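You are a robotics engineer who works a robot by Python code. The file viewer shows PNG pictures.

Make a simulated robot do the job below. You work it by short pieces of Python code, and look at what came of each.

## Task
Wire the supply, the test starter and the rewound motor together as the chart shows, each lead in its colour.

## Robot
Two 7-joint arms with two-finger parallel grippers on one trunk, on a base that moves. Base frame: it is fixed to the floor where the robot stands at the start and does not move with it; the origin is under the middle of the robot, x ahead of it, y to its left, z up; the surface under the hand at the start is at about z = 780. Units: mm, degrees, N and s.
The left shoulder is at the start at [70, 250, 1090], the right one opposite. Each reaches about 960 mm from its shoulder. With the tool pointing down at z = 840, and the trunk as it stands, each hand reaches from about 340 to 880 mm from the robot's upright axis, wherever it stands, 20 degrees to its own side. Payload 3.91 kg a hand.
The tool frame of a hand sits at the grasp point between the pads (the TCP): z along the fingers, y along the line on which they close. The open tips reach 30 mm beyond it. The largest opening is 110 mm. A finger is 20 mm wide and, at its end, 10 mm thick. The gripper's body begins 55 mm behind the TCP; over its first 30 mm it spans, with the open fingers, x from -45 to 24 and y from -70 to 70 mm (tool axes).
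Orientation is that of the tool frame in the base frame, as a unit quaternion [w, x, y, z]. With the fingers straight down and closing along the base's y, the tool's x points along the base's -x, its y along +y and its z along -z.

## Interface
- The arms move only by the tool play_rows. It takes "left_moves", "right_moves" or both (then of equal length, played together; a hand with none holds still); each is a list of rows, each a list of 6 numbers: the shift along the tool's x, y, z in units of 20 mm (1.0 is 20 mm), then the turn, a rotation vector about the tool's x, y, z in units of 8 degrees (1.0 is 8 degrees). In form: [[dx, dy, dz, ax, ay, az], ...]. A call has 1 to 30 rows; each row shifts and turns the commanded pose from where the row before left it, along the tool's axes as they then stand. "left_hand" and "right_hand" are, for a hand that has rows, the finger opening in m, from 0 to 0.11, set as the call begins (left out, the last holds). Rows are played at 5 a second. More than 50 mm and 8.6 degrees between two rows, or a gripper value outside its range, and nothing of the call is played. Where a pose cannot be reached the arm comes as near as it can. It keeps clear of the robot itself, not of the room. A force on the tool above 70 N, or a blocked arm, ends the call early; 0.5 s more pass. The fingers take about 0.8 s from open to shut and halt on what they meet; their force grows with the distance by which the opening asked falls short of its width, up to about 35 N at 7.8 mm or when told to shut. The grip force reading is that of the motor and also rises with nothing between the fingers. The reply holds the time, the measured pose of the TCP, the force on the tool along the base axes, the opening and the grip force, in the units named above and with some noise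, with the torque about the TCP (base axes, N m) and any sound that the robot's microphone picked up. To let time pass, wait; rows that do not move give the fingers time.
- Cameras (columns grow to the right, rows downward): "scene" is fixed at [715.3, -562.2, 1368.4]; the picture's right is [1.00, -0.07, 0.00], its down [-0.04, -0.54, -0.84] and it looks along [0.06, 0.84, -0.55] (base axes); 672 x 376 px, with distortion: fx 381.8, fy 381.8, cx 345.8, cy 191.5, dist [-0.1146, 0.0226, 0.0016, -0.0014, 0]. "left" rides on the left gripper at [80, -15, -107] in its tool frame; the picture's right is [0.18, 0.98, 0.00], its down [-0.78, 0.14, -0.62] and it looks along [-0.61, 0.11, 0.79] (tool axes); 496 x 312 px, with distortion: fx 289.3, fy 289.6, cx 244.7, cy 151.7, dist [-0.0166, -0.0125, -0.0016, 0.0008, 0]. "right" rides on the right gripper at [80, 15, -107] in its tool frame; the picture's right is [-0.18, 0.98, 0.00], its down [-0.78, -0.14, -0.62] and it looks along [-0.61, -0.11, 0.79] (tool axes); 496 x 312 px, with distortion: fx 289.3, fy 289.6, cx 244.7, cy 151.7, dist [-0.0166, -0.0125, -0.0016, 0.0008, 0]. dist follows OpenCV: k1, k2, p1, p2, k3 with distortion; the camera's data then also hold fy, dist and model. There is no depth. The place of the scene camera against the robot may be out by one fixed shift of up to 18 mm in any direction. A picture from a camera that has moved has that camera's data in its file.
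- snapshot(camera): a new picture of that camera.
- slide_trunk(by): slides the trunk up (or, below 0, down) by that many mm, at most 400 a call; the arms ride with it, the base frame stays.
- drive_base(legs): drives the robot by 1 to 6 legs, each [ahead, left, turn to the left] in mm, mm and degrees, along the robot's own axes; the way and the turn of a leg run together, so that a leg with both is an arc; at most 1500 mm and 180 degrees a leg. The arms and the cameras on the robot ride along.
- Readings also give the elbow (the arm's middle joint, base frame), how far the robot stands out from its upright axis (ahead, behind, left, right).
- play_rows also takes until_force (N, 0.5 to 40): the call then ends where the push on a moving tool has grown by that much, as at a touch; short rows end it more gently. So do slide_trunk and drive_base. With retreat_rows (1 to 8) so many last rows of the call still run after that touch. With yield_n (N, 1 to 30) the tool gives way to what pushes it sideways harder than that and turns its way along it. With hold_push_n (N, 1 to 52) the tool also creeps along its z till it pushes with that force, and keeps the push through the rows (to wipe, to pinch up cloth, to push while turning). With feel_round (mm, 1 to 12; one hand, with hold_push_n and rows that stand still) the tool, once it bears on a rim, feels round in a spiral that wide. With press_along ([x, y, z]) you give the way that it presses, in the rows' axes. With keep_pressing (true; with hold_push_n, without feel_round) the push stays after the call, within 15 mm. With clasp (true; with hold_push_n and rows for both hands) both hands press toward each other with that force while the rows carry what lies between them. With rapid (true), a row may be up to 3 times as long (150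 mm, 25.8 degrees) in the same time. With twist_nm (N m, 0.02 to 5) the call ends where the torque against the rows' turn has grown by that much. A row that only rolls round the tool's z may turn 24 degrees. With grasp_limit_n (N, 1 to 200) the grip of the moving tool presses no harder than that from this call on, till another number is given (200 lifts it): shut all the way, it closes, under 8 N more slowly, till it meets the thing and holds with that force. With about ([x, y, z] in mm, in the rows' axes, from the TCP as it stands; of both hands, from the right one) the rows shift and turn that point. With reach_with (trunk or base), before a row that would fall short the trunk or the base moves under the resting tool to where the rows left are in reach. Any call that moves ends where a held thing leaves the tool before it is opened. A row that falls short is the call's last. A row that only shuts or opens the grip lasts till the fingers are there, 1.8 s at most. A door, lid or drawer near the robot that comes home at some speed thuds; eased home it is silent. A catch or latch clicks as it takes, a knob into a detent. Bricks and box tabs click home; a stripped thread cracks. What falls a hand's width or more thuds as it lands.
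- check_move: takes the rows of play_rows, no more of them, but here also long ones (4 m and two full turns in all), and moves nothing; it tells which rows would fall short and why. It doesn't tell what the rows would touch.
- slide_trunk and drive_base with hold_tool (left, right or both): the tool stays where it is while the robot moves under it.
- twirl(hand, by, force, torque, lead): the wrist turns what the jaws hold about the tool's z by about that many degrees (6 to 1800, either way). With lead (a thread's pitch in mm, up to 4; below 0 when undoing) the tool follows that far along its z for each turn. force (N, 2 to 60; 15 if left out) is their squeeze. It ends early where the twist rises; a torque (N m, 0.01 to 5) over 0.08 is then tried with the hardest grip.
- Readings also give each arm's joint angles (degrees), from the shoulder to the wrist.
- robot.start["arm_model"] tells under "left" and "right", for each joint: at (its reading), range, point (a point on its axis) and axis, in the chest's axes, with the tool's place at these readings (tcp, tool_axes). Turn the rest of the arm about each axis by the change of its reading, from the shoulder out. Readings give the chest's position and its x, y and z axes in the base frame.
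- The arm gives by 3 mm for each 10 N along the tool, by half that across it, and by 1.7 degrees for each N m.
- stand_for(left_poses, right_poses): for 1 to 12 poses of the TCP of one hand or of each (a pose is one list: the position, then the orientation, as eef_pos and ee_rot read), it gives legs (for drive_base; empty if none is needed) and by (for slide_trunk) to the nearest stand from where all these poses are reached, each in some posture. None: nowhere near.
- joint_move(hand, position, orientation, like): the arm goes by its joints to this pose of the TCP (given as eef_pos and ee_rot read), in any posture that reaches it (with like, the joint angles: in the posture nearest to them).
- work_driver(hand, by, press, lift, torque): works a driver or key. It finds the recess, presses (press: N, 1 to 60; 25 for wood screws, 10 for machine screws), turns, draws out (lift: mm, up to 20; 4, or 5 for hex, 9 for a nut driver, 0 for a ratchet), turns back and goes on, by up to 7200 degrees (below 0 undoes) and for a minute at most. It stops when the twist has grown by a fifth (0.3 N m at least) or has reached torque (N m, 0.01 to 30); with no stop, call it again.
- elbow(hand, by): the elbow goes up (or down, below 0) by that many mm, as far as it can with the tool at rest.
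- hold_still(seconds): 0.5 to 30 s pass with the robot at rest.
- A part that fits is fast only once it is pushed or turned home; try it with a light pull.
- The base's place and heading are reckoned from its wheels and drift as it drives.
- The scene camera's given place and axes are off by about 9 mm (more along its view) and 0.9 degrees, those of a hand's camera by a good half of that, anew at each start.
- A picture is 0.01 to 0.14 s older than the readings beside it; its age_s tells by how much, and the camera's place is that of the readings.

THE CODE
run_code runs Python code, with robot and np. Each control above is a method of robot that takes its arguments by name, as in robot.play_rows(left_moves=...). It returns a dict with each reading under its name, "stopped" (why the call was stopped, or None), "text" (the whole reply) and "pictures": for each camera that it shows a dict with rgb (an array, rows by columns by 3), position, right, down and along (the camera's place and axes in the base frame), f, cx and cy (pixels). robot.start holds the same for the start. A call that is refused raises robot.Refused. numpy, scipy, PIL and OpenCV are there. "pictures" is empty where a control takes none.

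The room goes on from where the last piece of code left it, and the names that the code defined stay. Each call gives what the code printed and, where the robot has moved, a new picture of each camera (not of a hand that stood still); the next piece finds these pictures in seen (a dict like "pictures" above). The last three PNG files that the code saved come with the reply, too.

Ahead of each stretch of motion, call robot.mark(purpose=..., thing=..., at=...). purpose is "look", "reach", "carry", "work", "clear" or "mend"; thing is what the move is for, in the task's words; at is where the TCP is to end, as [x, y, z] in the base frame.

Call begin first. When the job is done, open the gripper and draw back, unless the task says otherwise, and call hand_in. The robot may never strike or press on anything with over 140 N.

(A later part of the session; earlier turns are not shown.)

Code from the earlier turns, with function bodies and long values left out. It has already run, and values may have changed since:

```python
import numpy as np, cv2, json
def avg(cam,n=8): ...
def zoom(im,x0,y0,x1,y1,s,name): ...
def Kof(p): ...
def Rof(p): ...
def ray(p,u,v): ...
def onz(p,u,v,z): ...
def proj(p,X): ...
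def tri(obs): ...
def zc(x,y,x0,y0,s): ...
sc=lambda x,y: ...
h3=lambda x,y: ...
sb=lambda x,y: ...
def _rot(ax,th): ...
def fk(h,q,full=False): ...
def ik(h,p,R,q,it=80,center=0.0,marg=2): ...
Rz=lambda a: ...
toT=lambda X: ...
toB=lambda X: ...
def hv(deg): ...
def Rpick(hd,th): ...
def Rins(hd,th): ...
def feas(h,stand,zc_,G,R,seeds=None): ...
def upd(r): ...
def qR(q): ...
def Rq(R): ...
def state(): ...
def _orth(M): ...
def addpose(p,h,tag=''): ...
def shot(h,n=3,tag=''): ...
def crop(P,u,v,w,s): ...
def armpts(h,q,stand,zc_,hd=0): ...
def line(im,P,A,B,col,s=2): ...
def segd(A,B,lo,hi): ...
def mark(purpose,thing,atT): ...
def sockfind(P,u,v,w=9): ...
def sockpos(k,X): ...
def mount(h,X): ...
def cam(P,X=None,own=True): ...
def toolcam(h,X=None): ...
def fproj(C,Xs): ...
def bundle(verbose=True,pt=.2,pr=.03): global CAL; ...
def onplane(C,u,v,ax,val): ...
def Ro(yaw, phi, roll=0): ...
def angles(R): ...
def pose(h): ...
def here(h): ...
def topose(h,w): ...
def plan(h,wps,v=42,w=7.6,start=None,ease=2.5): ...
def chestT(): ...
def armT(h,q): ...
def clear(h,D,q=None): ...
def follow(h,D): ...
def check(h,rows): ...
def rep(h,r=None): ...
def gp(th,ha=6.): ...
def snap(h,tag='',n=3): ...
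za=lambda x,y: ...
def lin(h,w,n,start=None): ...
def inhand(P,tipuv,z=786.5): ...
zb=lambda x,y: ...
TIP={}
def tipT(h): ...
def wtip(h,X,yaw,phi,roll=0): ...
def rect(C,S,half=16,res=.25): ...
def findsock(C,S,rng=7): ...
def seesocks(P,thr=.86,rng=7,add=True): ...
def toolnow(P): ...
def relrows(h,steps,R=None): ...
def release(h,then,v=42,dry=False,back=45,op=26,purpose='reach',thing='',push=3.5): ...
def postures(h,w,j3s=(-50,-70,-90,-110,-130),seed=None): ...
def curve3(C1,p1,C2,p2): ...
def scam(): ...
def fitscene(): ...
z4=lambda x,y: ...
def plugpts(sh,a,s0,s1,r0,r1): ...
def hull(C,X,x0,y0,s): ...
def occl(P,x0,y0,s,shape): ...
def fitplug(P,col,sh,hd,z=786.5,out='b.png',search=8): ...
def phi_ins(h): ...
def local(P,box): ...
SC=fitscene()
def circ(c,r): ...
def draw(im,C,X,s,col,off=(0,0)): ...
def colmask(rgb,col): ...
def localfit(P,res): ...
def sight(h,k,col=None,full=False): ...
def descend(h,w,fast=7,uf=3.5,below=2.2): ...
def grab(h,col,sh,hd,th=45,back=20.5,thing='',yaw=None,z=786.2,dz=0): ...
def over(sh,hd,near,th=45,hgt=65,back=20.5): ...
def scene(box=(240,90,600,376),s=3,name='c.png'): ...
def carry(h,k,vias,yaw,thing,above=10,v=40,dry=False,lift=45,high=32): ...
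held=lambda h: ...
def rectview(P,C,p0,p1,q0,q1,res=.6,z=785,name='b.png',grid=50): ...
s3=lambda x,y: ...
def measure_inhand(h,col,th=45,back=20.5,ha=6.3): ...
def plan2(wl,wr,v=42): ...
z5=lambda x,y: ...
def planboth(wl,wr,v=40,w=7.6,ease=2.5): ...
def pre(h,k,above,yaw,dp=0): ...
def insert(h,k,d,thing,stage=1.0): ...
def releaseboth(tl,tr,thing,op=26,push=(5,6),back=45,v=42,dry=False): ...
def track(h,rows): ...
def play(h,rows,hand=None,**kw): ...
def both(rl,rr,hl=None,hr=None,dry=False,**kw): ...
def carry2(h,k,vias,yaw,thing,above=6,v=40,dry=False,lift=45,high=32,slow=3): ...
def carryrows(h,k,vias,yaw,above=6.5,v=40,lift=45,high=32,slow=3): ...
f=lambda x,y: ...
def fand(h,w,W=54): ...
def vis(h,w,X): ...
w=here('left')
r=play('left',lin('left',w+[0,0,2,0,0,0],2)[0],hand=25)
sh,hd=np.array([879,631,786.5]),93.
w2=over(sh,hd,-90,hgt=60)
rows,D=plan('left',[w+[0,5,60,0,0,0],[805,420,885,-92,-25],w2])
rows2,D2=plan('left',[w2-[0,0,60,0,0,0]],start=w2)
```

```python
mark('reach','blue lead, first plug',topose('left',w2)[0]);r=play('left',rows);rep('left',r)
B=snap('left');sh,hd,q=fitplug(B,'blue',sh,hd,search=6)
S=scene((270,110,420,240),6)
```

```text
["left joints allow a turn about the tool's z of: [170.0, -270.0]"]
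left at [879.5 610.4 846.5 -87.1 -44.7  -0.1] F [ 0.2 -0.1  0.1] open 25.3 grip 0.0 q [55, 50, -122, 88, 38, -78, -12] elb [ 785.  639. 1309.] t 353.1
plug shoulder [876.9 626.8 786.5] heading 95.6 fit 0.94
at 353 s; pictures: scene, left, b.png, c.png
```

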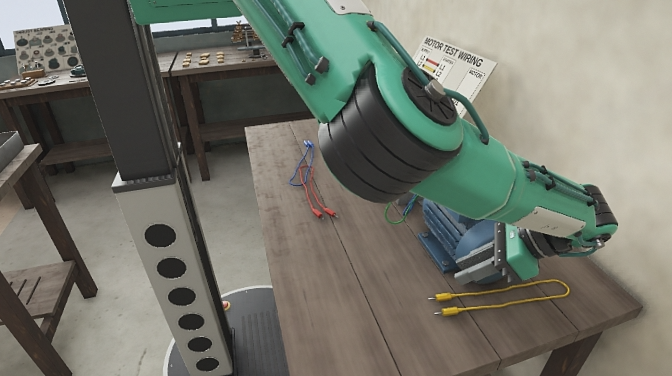

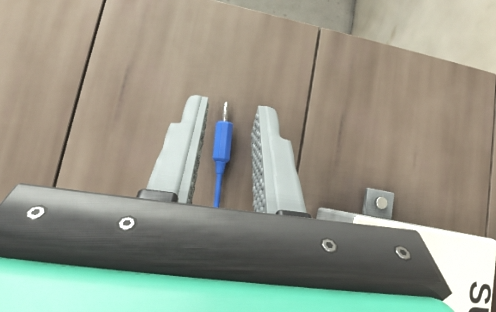

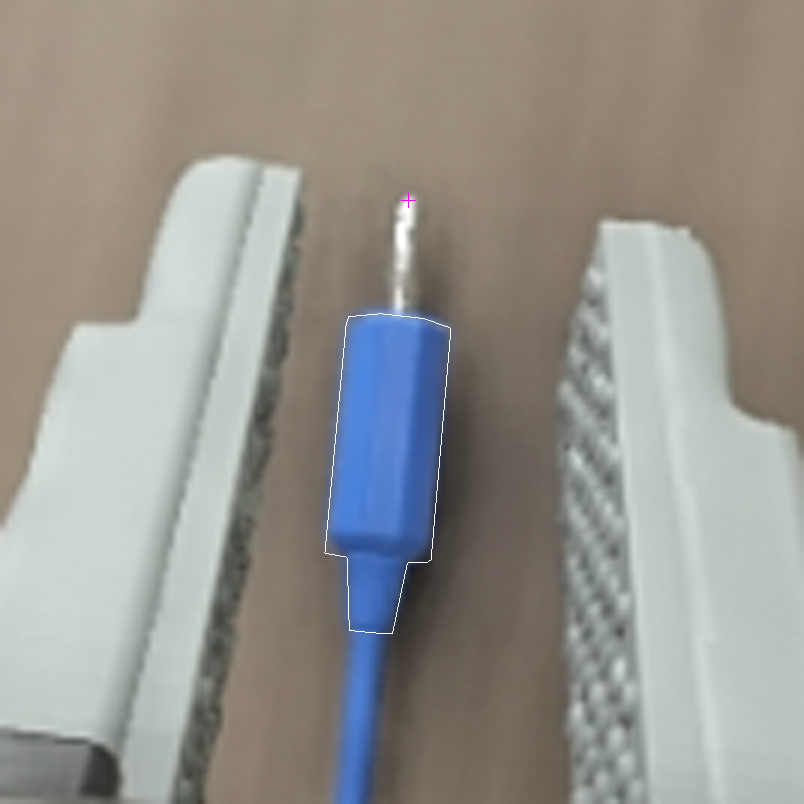

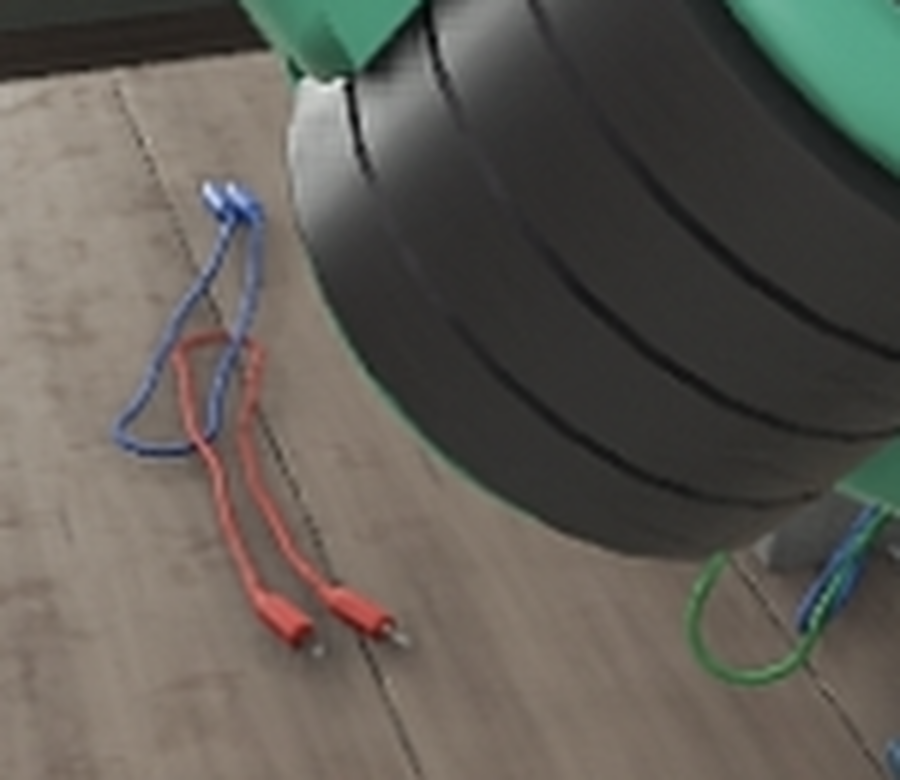

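```python
w=np.r_[(sh-20.5*hv(hd))[:2],786.2,hd-180,-45,0];print(clear('left',[w]))
P=grab('left','blue',sh,hd,thing='blue lead, first plug')
if P is not None:
    vias=[[855,470,900,-62,-35],[840,230,940,-35,-15],[850,-20,990,-20,8],[905,-135,1030,-16,29]]
    rows,D=carryrows('left','W1',vias,-16,high=45);print(check('left',rows[:30]));print(D[:,:5].round(0).tolist())
```

```text
{'supply': 17, 'table': 35}
touch [877.2 604.5 786.1 -84.7 -45.3   0. ] [-0.7 -0.8 -0.2]
   ["left joints allow a turn about the tool's z of: [170.0, -260.0]"]
left at [877.2 604.5 786.2 -84.7 -45.4  -0. ] F [0.9 0.2 1.6] open 11.4 grip 35.1 q [49, 43, -121, 76, 41, -73, -11] elb [ 794.  601. 1267.] t 356.8
plug shoulder [874.7 626.  786.3] heading 95.9 fit 0.96
tip in tool [20.9 -0.8 52.3] nominal [20.2  0.  51.4] axis [0.702, -0.011, 0.712] opening 11.4
left 29 {'supply': 19, 'table': 34} ([52.0, -11.0, -103.0, 78.0, 9.0, -77.0, 92.0], np.float64(0.0), 'forearm-motor', 230)
every row is in reach
[[877.0, 605.0, 786.0, -85.0, -45.0], [877.0, 605.0, 800.0, -85.0, -45.0], [877.0, 605.0, 830.0, -85.0, -45.0], [873.0, 582.0, 860.0, -81.0, -44.0], [866.0, 546.0, 877.0, -74.0, -41.0], [860.0, 507.0, 890.0, -68.0, -38.0], [855.0, 468.0, 901.0, -62.0, -35.0], [851.0, 428.0, 910.0, -56.0, -32.0], [848.0, 388.0, 917.0, -51.0, -28.0], [844.0, 347.0, 923.0, -46.0, -25.0], [842.0, 307.0, 928.0, -42.0, -22.0], [841.0, 267.0, 934.0, -38.0, -18.0], [840.0, 227.0, 941.0, -35.0, -15.0], [840.0, 187.0, 948.0, -32.0, -11.0], [841.0, 147.0, 955.0, -29.0, -8.0], [842.0, 108.0, 962.0, -27.0, -5.0], [844.0, 68.0, 970.0, -24.0, -2.0], [846.0, 29.0, 978.0, -22.0, 2.0], [849.0, -10.0, 987.0, -20.0, 7.0], [855.0, -49.0, 998.0, -19.0, 12.0], [869.0, -85.0, 1010.0, -17.0, 18.0], [889.0, -119.0, 1022.0, -16.0, 24.0], [917.0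, -141.0, 1034.0, -16.0, 32.0], [956.0, -154.0, 1044.0, -16.0, 39.0], [986.0, -161.0, 1042.0, -16.0, 45.0], [986.0, -161.0, 1016.0, -16.0, 45.0], [986.0, -161.0, 1006.0, -16.0, 45.0], [986.0, -161.0, 1006.0, -16.0, 45.0], [986.0, -161.0, 1004.0, -16.0, 45.0], [986.0, -161.0, 1001.0, -16.0, 45.0], [986.0, -161.0, 998.0, -16.0, 45.0]]
at 357 s; pictures: scene, left, b.png
```

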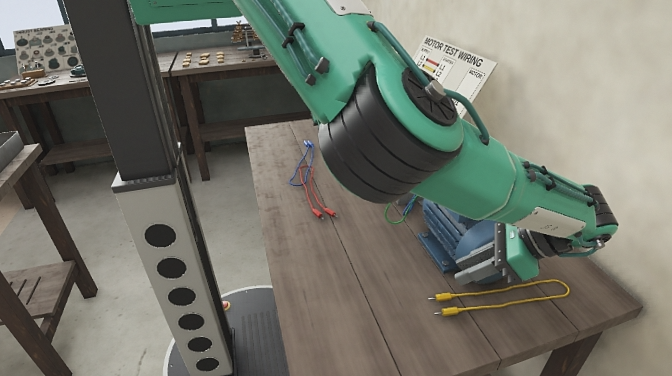

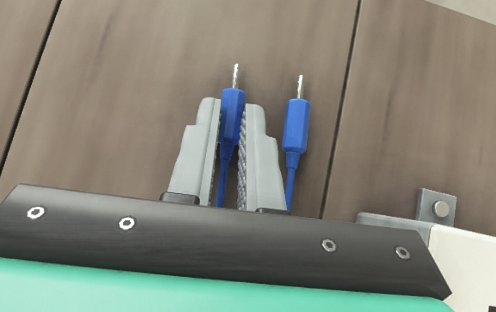

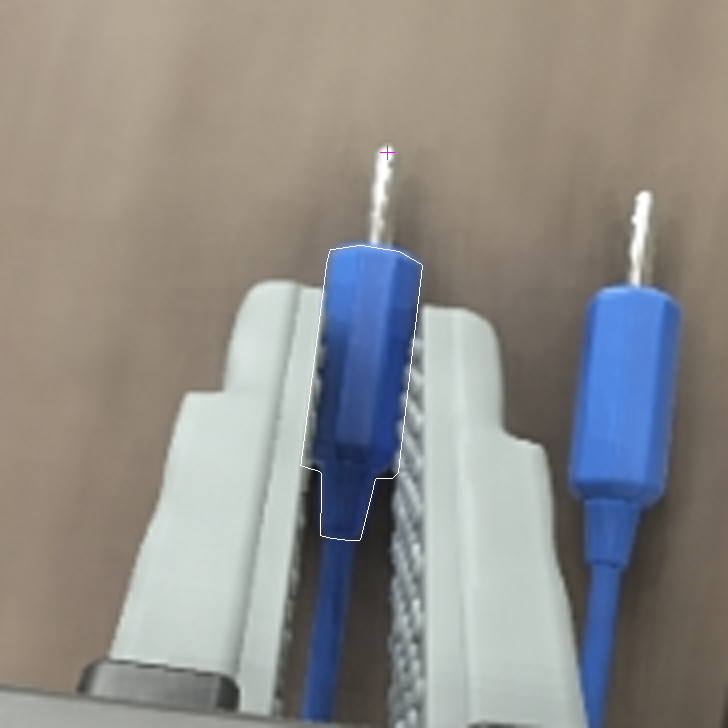

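```python
TIP['left'][1]=-.3
vias=[[850,470,895,-62,-38],[802,230,925,-38,-22],[778,-20,955,-25,-8],[805,-160,995,-18,8],[900,-172,1035,-16,30]]
rows,D=carryrows('left','W1',vias,-16,high=45,v=42);t_=check('left',rows[:30]);print(t_)
if 'every row' in t_:
    mark('carry','blue lead to motor W1',topose('left',D[-1])[0]);r=play('left',rows);rep('left',r)
    d=sight('left','W1');S=scene((270,110,470,260),5)
```

```text
left 32 {'supply': 19, 'table': 34} ([54.0, -12.0, -105.0, 78.0, 11.0, -76.0, 94.0], np.float64(0.0), 'forearm-motor', 230)
every row is in reach
   ["left joints allow a turn about the tool's z of: [290.0, -90.0]"]
left at [ 989.6 -158.4 1001.8  -15.7   44.6   -0.2] F [-0.5  0.6 -0.7] open 11.4 grip 34.6 q [53, -12, -105, 78, 10, -76, 94] elb [ 871.  243. 1238.] t 364.6
  W1 [236.27, 44.73] 0.93 [-0.4  0.9];
rms 0.01 socket-tip [ -3.4  -1.4 -10.3] axis tilt [-0.1 -0.3] pose corr [-0.05, -0.77, 0.26, -0.03, -0.0, -0.01]
at 365 s; pictures: scene, left, a.png, c.png
```

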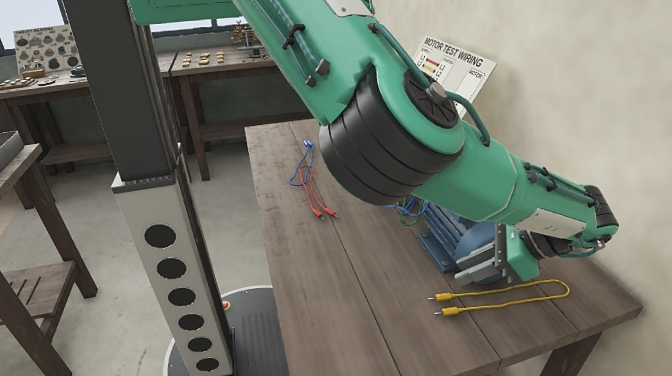

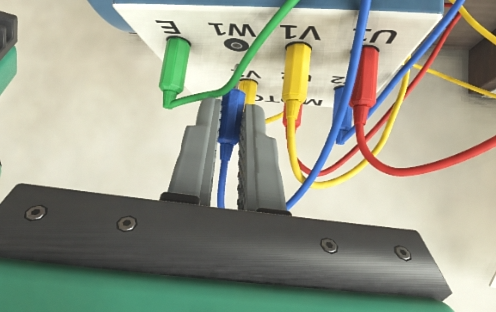

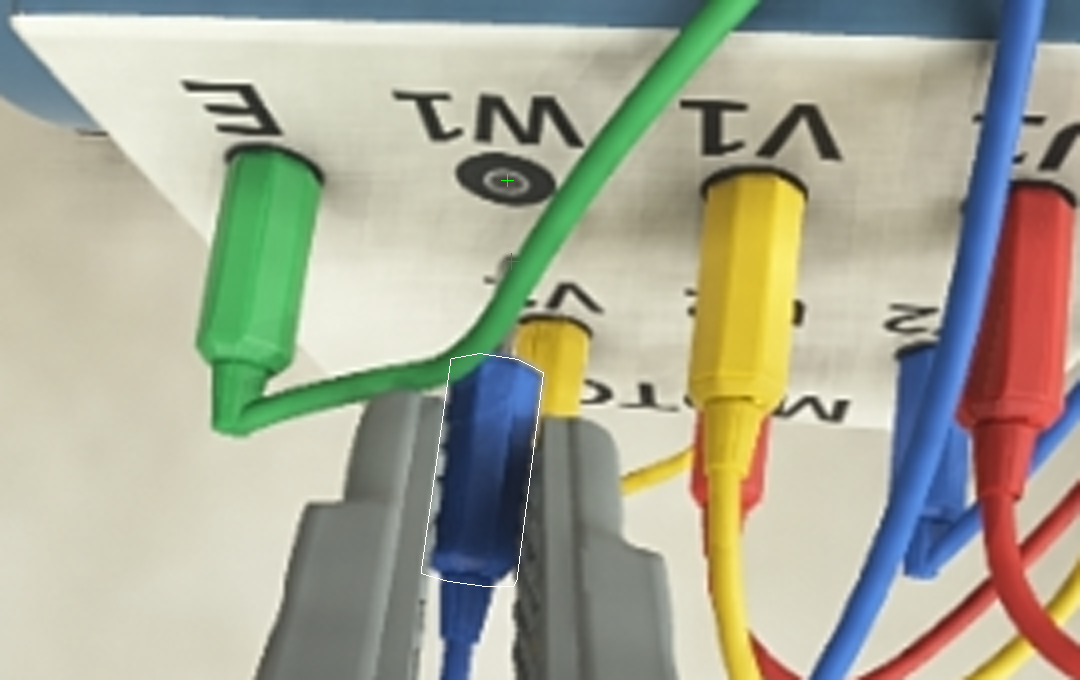

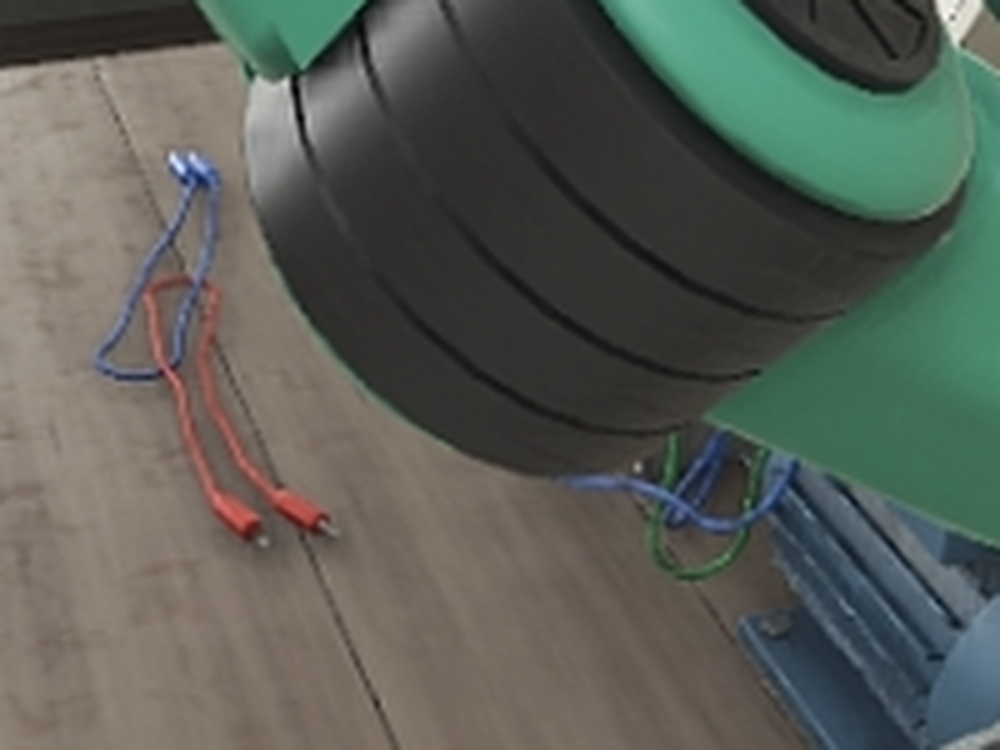

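```python
ok=insert('left','W1',d*[.85,.85,1],'blue plug into motor W1',stage=1.0)
```

```text
W1 [235.69, 58.08] 0.87 [-0.7  0.6];
rms 0.01 socket-tip [-1.3 -1.2 -3.4] axis tilt [-0.  -0.3] pose corr [0.06, -0.41, 0.32, -0.01, -0.0, -0.0]
 started [-1.7  0.9 -6.4] F [-3.3  0.5  3.3] False
   ["left joints allow a turn about the tool's z of: [90.0, -90.0]", 'heard: snap']
left at [ 984.5 -160.   978.1  -15.7   45.1   -0.2] F [-3.3  3.1 16.2] open 11.4 grip 34.7 q [51, -12, -106, 74, 7, -74, 95] elb [ 862.  237. 1227.] t 368.2

socket-tip [ 1.3 -0.6 13.7] axis tilt [ 0.4 -0.3] pose corr [0.0, 0.0, 0.0, 0.0, 0.0, 0.0]
SEATED depth 13.7 snap True
at 369 s; pictures: scene, left, a.png
```

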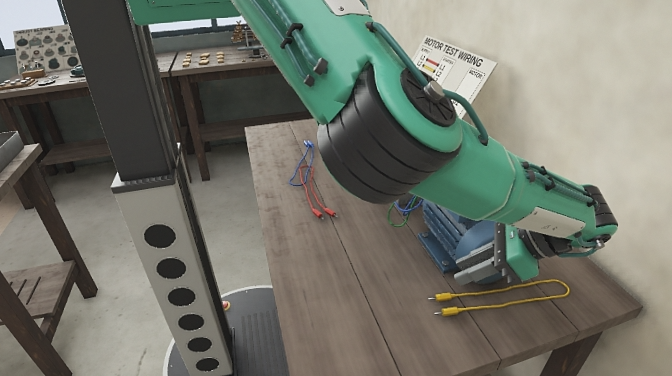

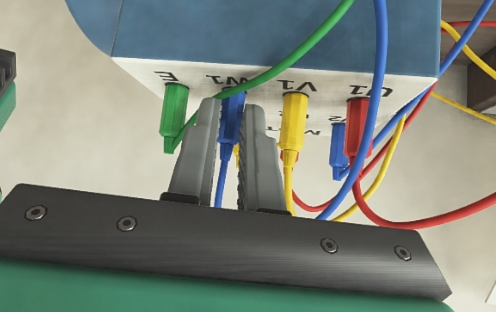

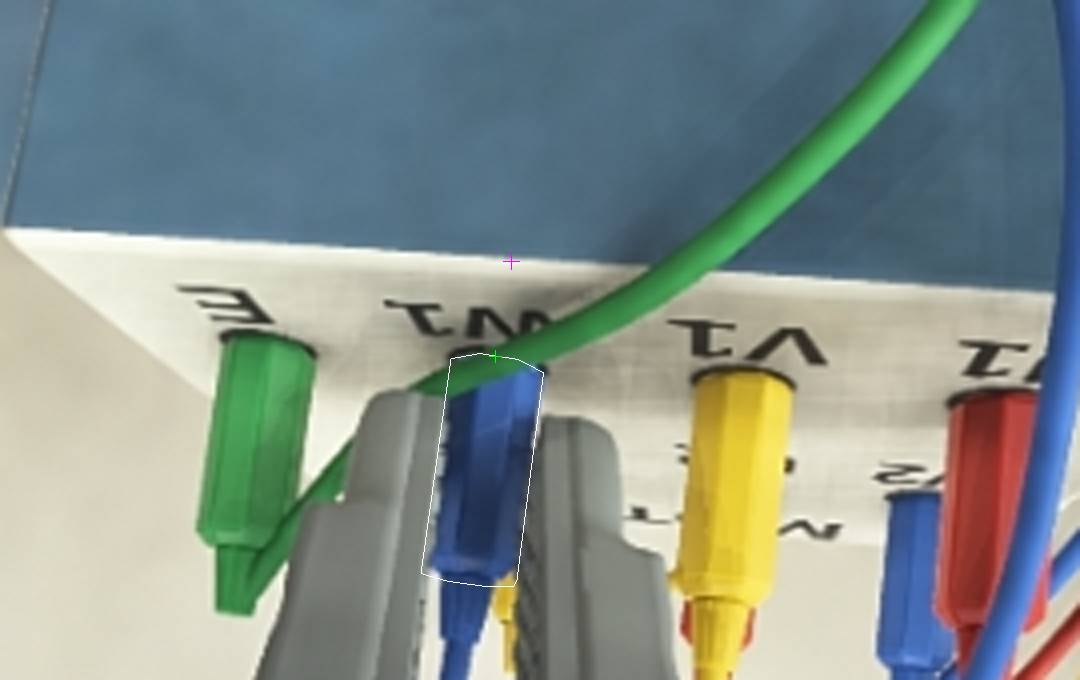

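```python
then=[[865,-100,1050,-26,16],[820,55,965,-55,-18],[838,165,900,-78,-40]]
r=release('left',then,push=4.5,op=23,thing=('blue plug in motor W1','blue lead, second plug'))
B=snap('left');rectview(B,cam(B),680,1000,80,420,.4,name='a.png');
```

```text
18 {} ([56.0, 5.0, -115.0, 85.0, 67.0, -101.0, 17.0], np.float64(0.0), 'forearm-motor', 174) every row is in reach
   ["left joints allow a turn about the tool's z of: [190.0, -160.0]"]
left at [837.7 165.2 891.2 -77.9 -39.9  -0.5] F [-1.   0.2 -0.1] open 23.3 grip 0.1 q [55, 5, -116, 84, 66, -101, 17] elb [ 887.  361. 1238.] t 377.2
at 378 s; pictures: scene, left, a.png
```

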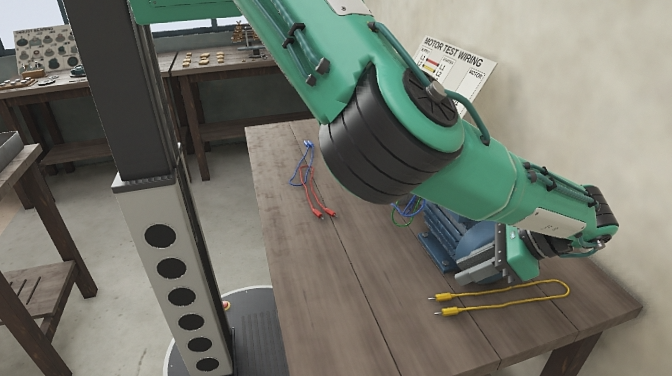

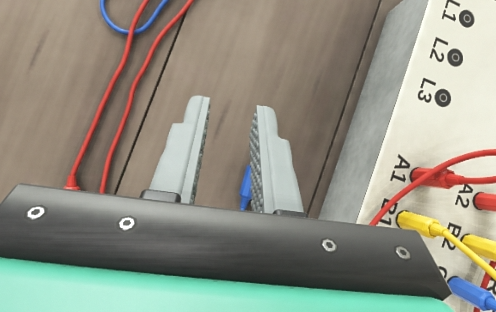

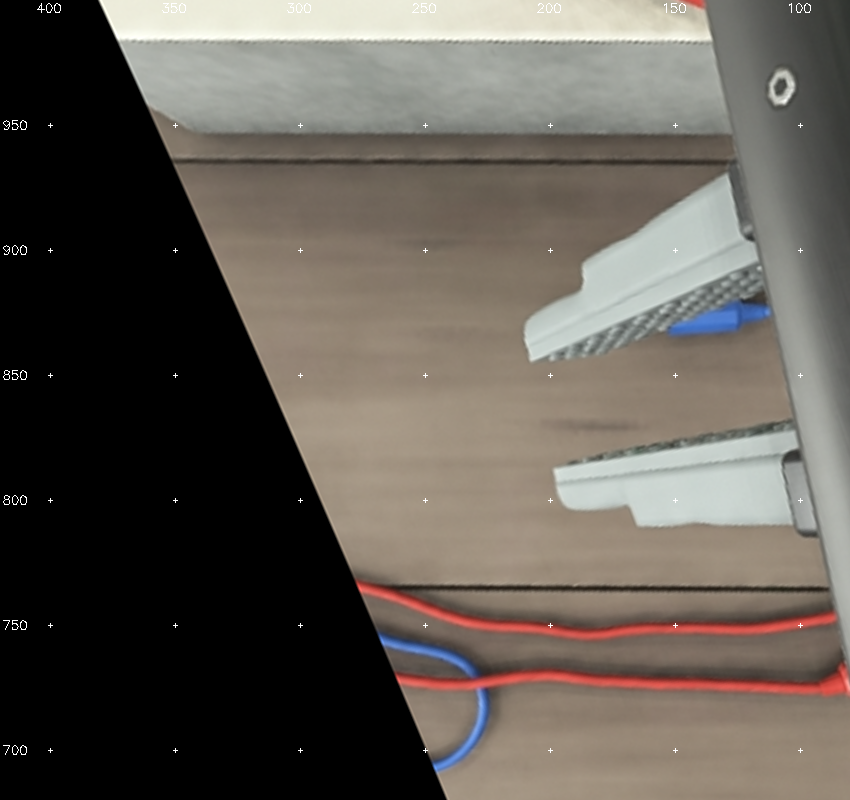

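```python
sh,hd=np.array([871,153,786.5]),97.
for yw in(-83,-92):
    g=np.r_[(sh-20.5*hv(hd))[:2],786.2,yw,-45,0];rows,D=plan('left',[g+[0,-3,52,0,0,0],g],v=26);print(yw,clear('left',D),follow('left',D),check('left',rows))
    P_=armT('left',np.array(follow('left',D)[0]));print(P_[3].round(0),P_[5].round(0))
```

```text
-83 {'motor': 24, 'motorbody': 29, 'starter': 11, 'table': 35} ([46.0, -10.0, -121.0, 48.0, 63.0, -94.0, -1.0], np.float64(0.0), 'forearm-motor', 80) every row is in reach
[ 839.  253. 1196.] [900. -13. 946.]
-92 {'starter': 24, 'table': 35} ([46.0, -10.0, -125.0, 52.0, 59.0, -93.0, -3.0], np.float64(0.0), 'forearm-motor', 98) every row is in reach
[ 838.  254. 1195.] [867. -13. 940.]
at 381 s; pictures: scene
```

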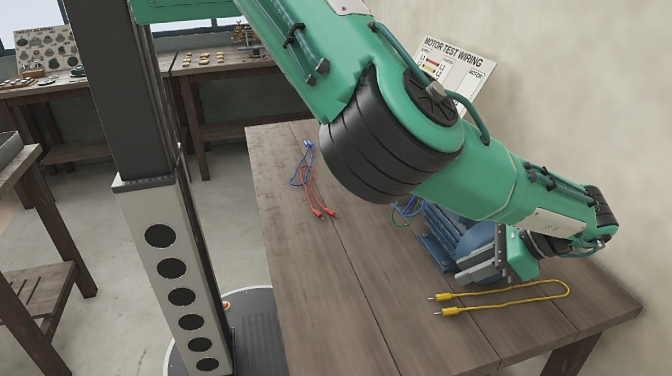

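```python
g=np.r_[(sh-20.5*hv(hd))[:2],786.2,-93,-45,0];rows,D=plan('left',[g+[-2,-3,48,0,0,0]],v=26,w=6)
mark('reach','blue lead, second plug',topose('left',g)[0]);r=play('left',rows,hand=27);rep('left',r)
B=snap('left');sh,hd,q=fitplug(B,'blue',sh,hd,search=5)
```

```text
["left joints allow a turn about the tool's z of: [170.0, -210.0]"]
left at [872.4 129.5 834.7 -93.  -45.4   0.1] F [ 0.4  0.  -0.4] open 27.3 grip 0.1 q [51, -8, -124, 64, 61, -98, 1] elb [ 865.  271. 1218.] t 382.8
plug shoulder [869.3 153.1 786.5] heading 94.0 fit 0.93
at 383 s; pictures: scene, left, b.png
```

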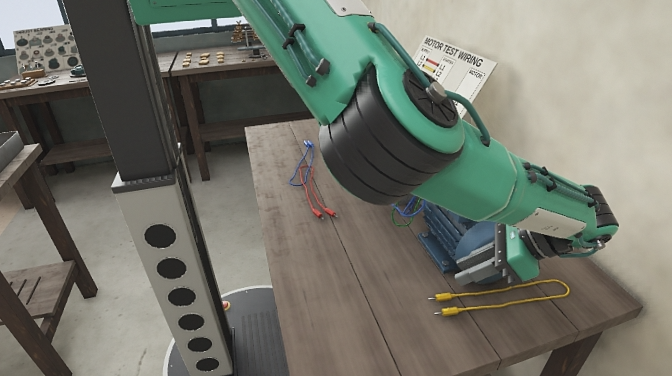

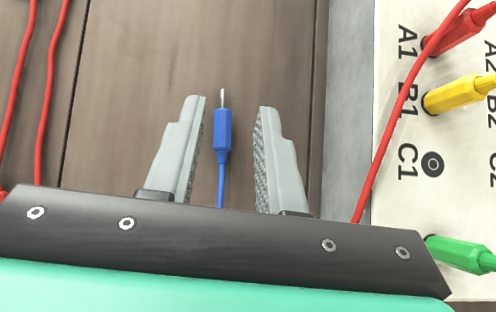

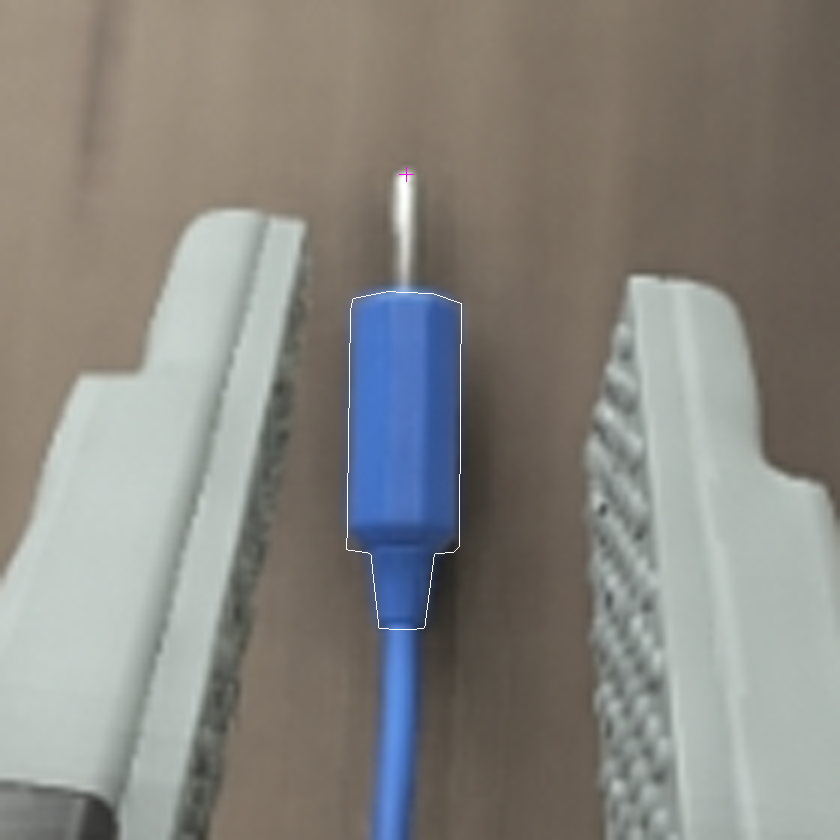

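```python
P=grab('left','blue',sh,hd,thing='blue lead, second plug',yaw=-91)
if P is not None:
    C=cam(B)
    for z in(850,880,910):print(z,[onz(C,u,v,z).round(0).tolist() for u,v in((440,25),(400,100),(380,160),(358,218))])
    vias=[[865,125,905,-68,-25],[915,118,965,-25,18]]
    rows,D=carryrows('left','C1',vias,-3,high=50);print(check('left',rows[:30]))
```

```text
touch [871.  131.8 787.4 -91.4 -44.9   0. ] [ 0.1 -0.   1.6]
   ["left joints allow a turn about the tool's z of: [170.0, -200.0]"]
left at [871.9 133.6 787.3 -91.1 -45.   -0. ] F [-1.  -0.1  1.8] open 11.8 grip 34.5 q [45, -10, -122, 52, 57, -94, -3] elb [ 835.  258. 1190.] t 386.4
plug shoulder [872.1 156.3 787.4] heading 88.1 fit 0.93
tip in tool [21.9 -0.  53. ] nominal [20.2  0.  51.4] axis [0.707, 0.013, 0.707] opening 11.8
850 [[990.0, 200.0, 850.0], [963.0, 152.0, 850.0], [952.0, 118.0, 850.0], [940.0, 87.0, 850.0]]
880 [[963.0, 179.0, 880.0], [942.0, 140.0, 880.0], [933.0, 114.0, 880.0], [924.0, 89.0, 880.0]]
910 [[935.0, 157.0, 910.0], [920.0, 129.0, 910.0], [914.0, 109.0, 910.0], [907.0, 92.0, 910.0]]
left 25 {'starter': 24, 'table': 36} ([36.0, 23.0, -95.0, 97.0, -11.0, -73.0, 96.0], np.float64(0.0), 'forearm-motor', 99)
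every row is in reach
at 386 s; pictures: scene, left, b.png
```

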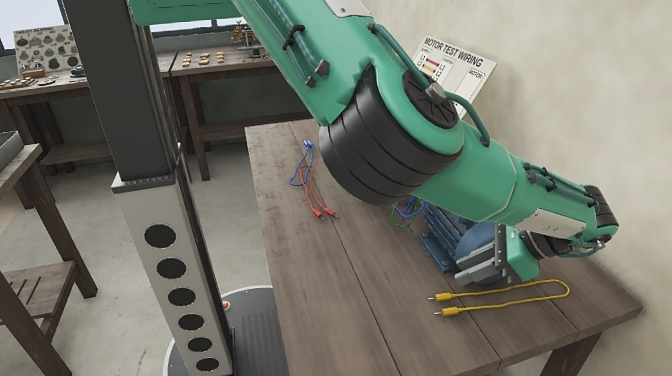

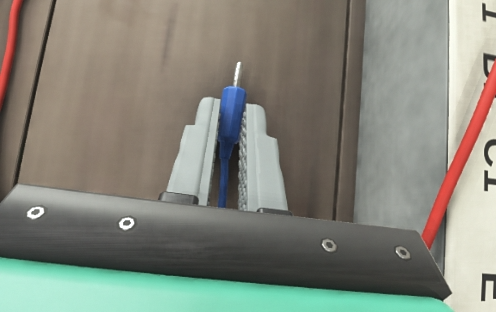

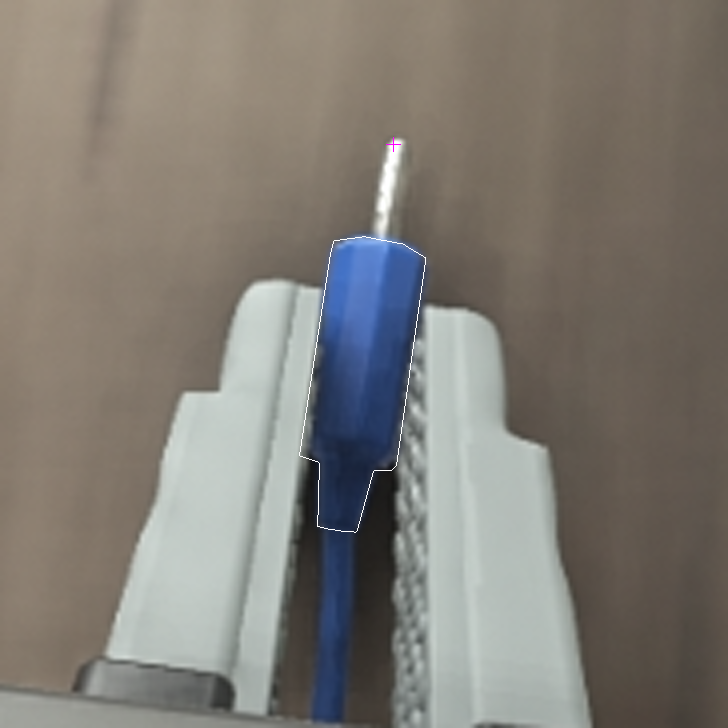

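```python
TIP['left'][1]=.1
vias=[[862,125,900,-68,-25],[915,118,955,-25,18]]
rows,D=carryrows('left','C1',vias,-3,high=45)
mark('carry','blue lead to starter C1',topose('left',D[-1])[0]);r=play('left',rows);rep('left',r)
d=sight('left','C1')
```

```text
left 25 {'starter': 24, 'table': 36} ([36.0, 23.0, -94.0, 97.0, -12.0, -73.0, 96.0], np.float64(0.0), 'forearm-motor', 99)
   ["left joints allow a turn about the tool's z of: [310.0, -140.0]"]
left at [985.2 118.1 894.2  -2.8  44.7  -0.2] F [ 0.5  0.2 -0.2] open 11.7 grip 35.0 q [35, 22, -94, 95, -13, -72, 96] elb [ 781.  472. 1160.] t 391.7
  C1 [241.42, 55.3] 0.97 [2.5 1.1];  L3 [457.09, 91.37] 0.97 [2.9 3.8];
rms 0.02 socket-tip [-0.1  1.2 -4.7] axis tilt [-0.3 -0.3] pose corr [0.18, -0.99, -1.27, -0.1, 0.01, -0.03]
at 392 s; pictures: scene, left, a.png
```

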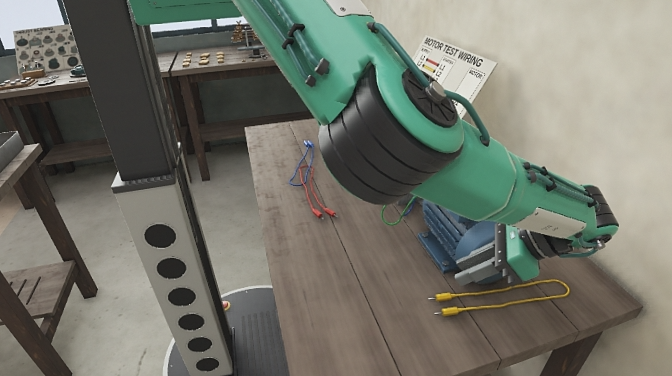

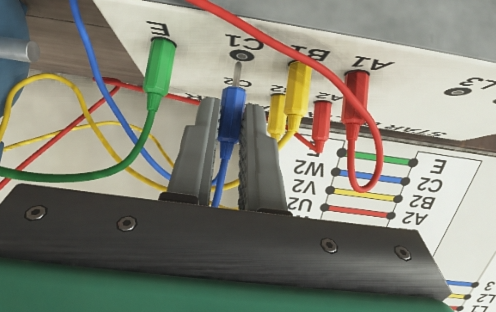

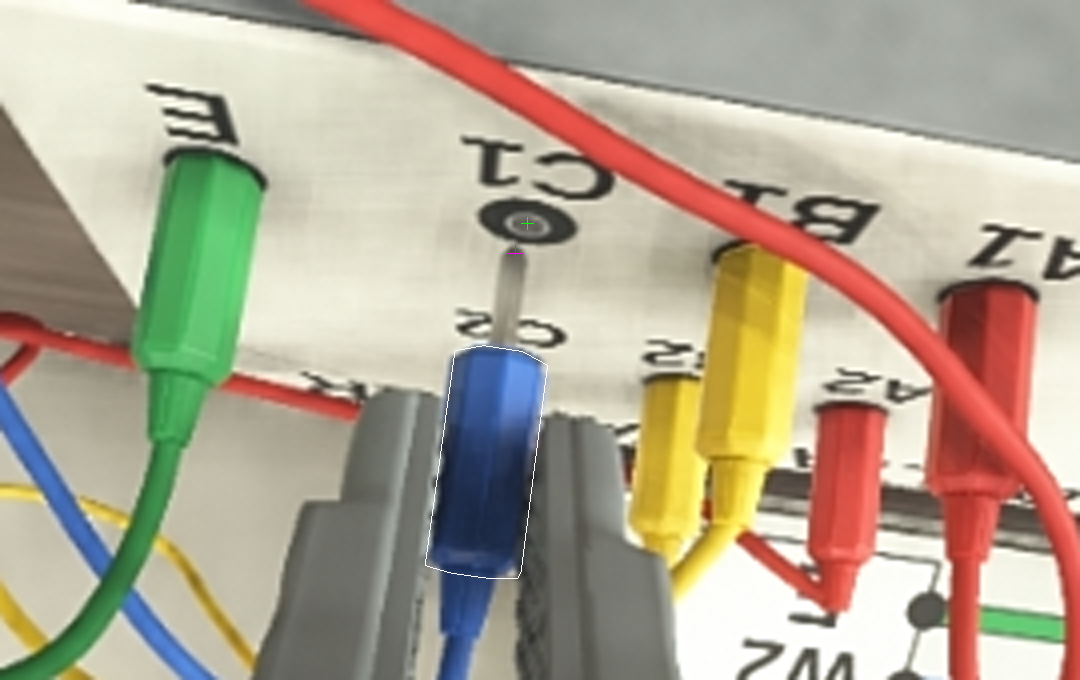

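```python
ok=insert('left','C1',d*[.9,.9,1],'blue plug into starter C1',stage=1.8)
```

```text
started [ 1.2 -0.5 -9.1] F [0.5 1.5 2.1] False
   ["left joints allow a turn about the tool's z of: [310.0, -140.0]", 'heard: snap']
left at [984.7 119.2 872.6  -2.6  46.   -0.1] F [-1.3  4.9 18.8] open 11.7 grip 34.8 q [34, 21, -95, 91, -15, -70, 99] elb [ 775.  470. 1155.] t 394.5
  L3 [453.96, 123.25] 0.93 [-0.2  1. ];
rms 0.01 socket-tip [-0.8 -0.3 15.7] axis tilt [ 1.  -0.2] pose corr [0.5, -0.63, -0.11, -0.02, -0.01, -0.04]
SEATED depth 15.7 snap True
at 394 s; pictures: scene, left, a.png
```

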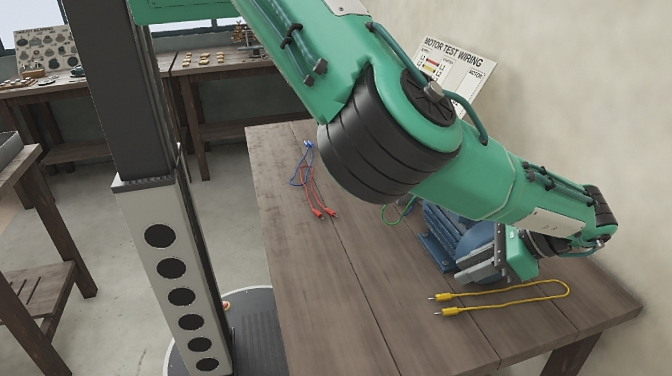

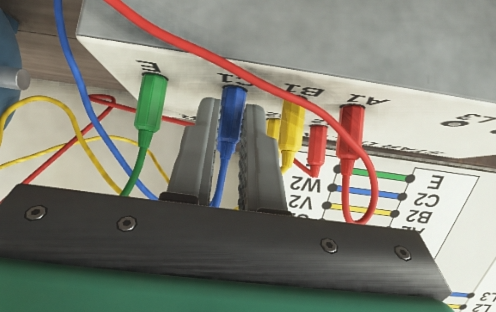

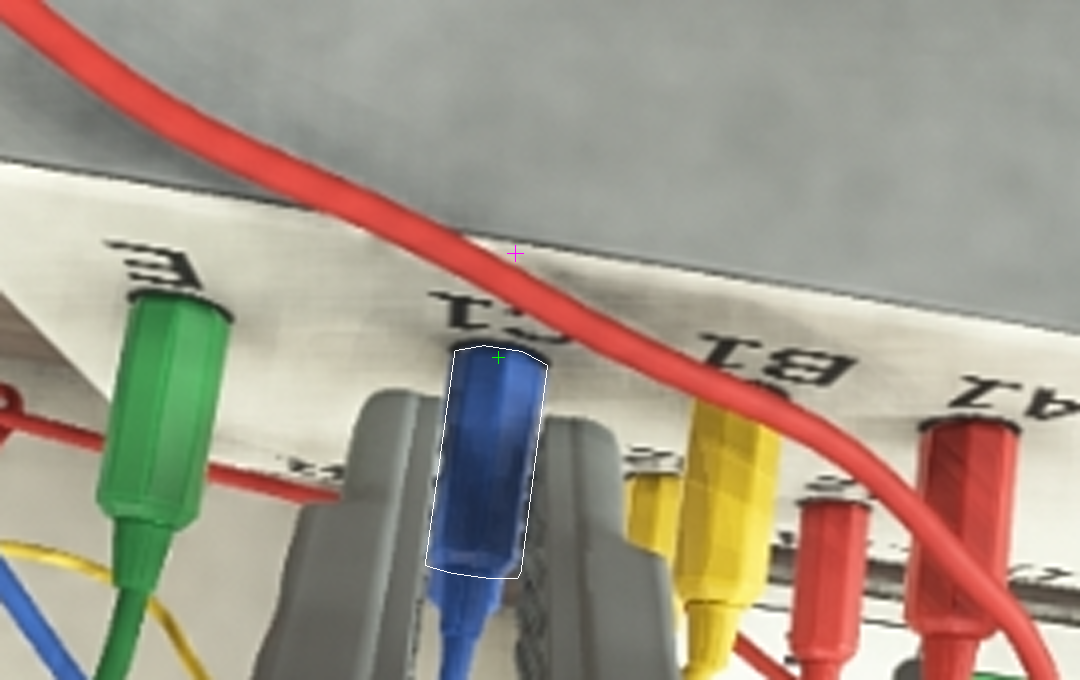

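```python
then=[[875,210,975,-25,15],[805,400,900,-68,-32],[798,462,850,-80,-45]]
r=release('left',then,push=5,op=23,thing=('blue plug in starter C1','blue supply lead, first plug'))
B=snap('left');rectview(B,cam(B),730,870,420,580,.2,name='a.png',grid=20,z=787);S=scene((270,110,420,240),6)
```

```text
20 {} ([53.0, 38.0, -124.0, 98.0, 47.0, -91.0, 9.0], np.float64(0.0), 'forearm-motor', 241) every row is in reach
   ["left joints allow a turn about the tool's z of: [190.0, -250.0]"]
left at [800.  464.2 844.7 -80.3 -45.3  -1. ] F [-1.3 -0.2 -0.4] open 23.1 grip 0.0 q [53, 38, -125, 97, 48, -91, 8] elb [ 822.  574. 1269.] t 400.4
at 400 s; pictures: scene, left, a.png, c.png
```

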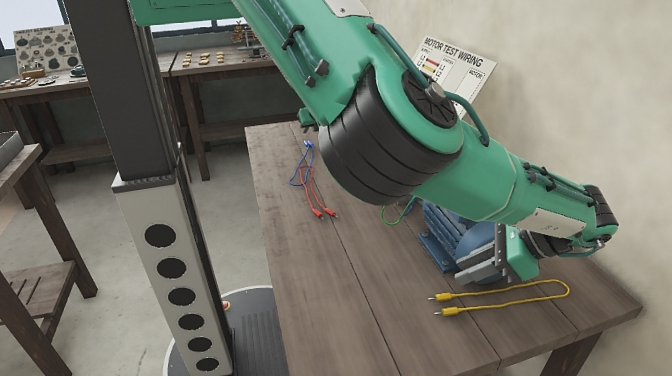

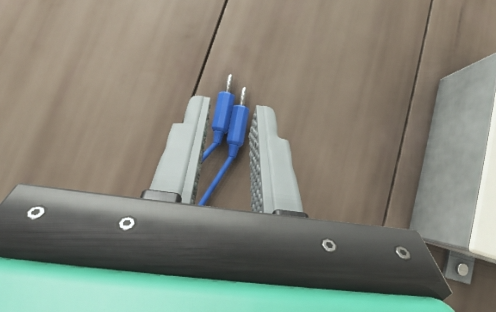

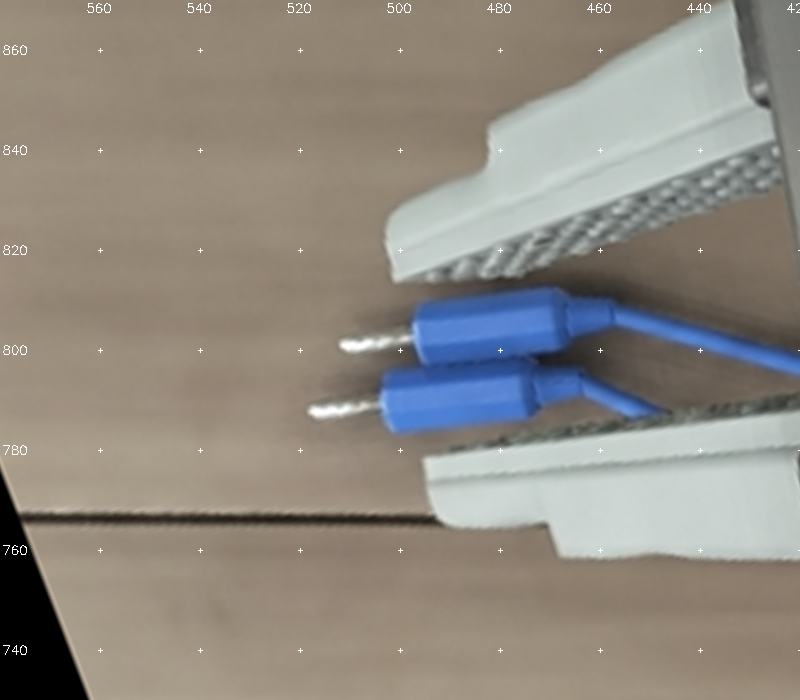

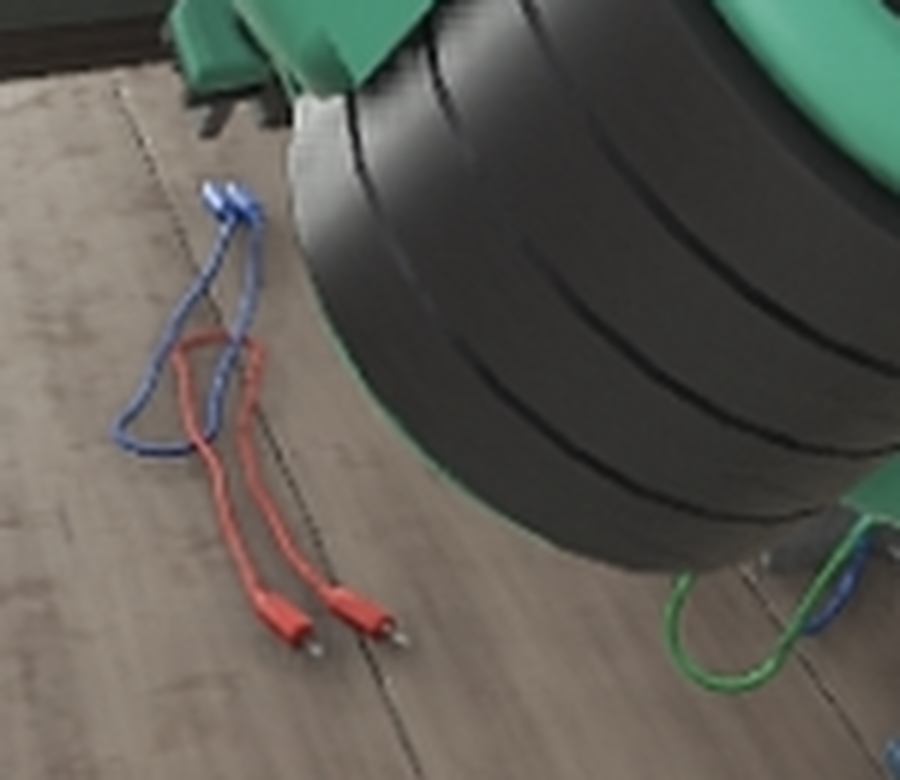

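```python
C=cam(B)
for z in (783,785):print(z,[onz(C,u,v,z).round(1).tolist() for u,v in((231.5,157),(217,180),(202,203),(217.5,143),(205,155))])
Bf=(np.array([803,497,786.5]),97.)
w=np.array([807.0,432.5,786.4,-103,-45,0.])
mark('reach','blue supply lead, part its two plugs',topose('left',w)[0])
rows,D=plan('left',[w+[0,0,17,0,0,0]],v=22,w=6);r=play('left',rows);rep('left',r)
B=snap('left');zoom(B['rgb'],150,40,330,220,5,'a.png')
```

```text
783 [[807.8, 457.5, 783.0], [802.6, 437.7, 783.0], [797.1, 418.4, 783.0], [794.5, 464.5, 783.0], [788.4, 452.9, 783.0]]
785 [[807.8, 457.2, 785.0], [802.6, 437.7, 785.0], [797.1, 418.5, 785.0], [794.6, 464.2, 785.0], [788.5, 452.7, 785.0]]
   ["left joints allow a turn about the tool's z of: [180.0, -250.0]"]
left at [ 806.4  429.8  803.5 -103.2  -44.7   -0. ] F [ 0.2  0.6 -0.9] open 23.1 grip 0.0 q [46, 32, -126, 93, 29, -91, -1] elb [ 813.  542. 1223.] t 401.9
at 402 s; pictures: scene, left, a.png
```

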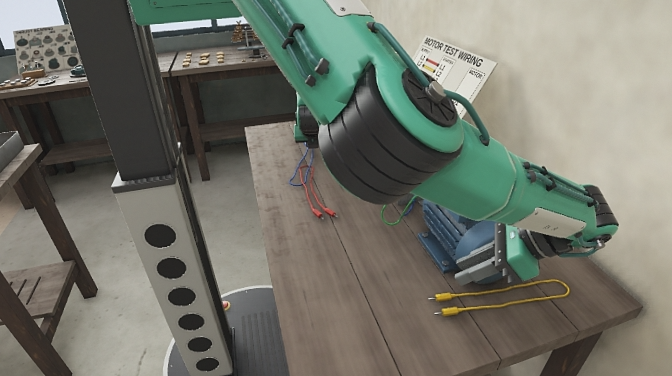

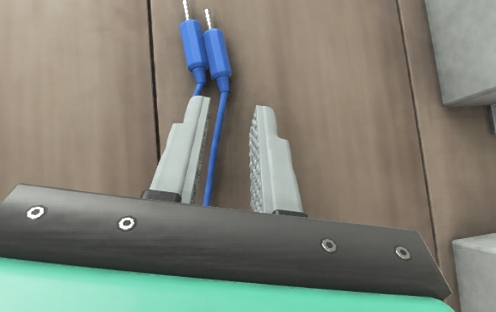

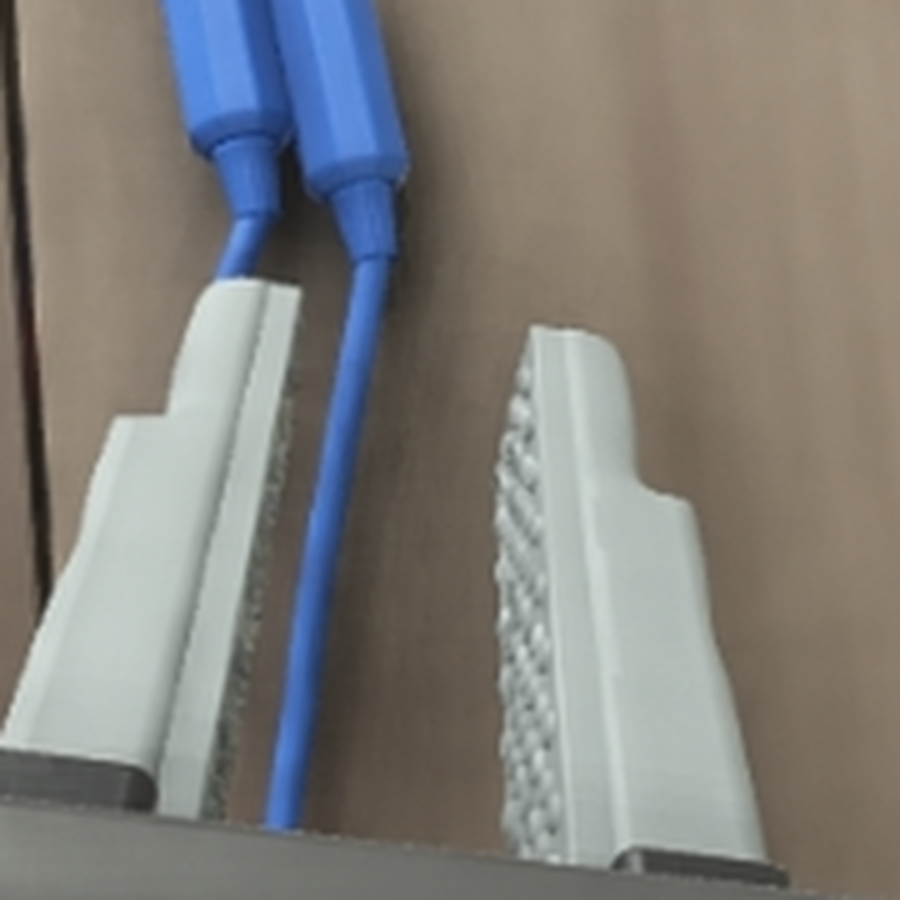

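```python
w=np.array([806.6,431,786.4,-103,-45,0.]);r=descend('left',w);print(r['stopped'] is not None,here('left'))
if here('left')[2]<788.5:
    w1=np.array([799,433,787.4,-97,-45,0.]);r=play('left',lin('left',w1,3)[0],hand=56);rep('left',r)
B=snap('left');rectview(B,cam(B),730,870,420,580,.2,name='a.png',grid=20,z=787);
```

```text
True [ 805.8  430.9  787.  -103.2  -45.2   -0. ]
   ["left joints allow a turn about the tool's z of: [180.0, -250.0]"]
left at [800.2 432.8 788.4 -96.9 -45.3   0.2] F [0.6 0.2 0.1] open 56.1 grip 0.0 q [44, 31, -123, 89, 32, -91, 1] elb [ 804.  533. 1213.] t 404.9
at 405 s; pictures: scene, left, a.png
```

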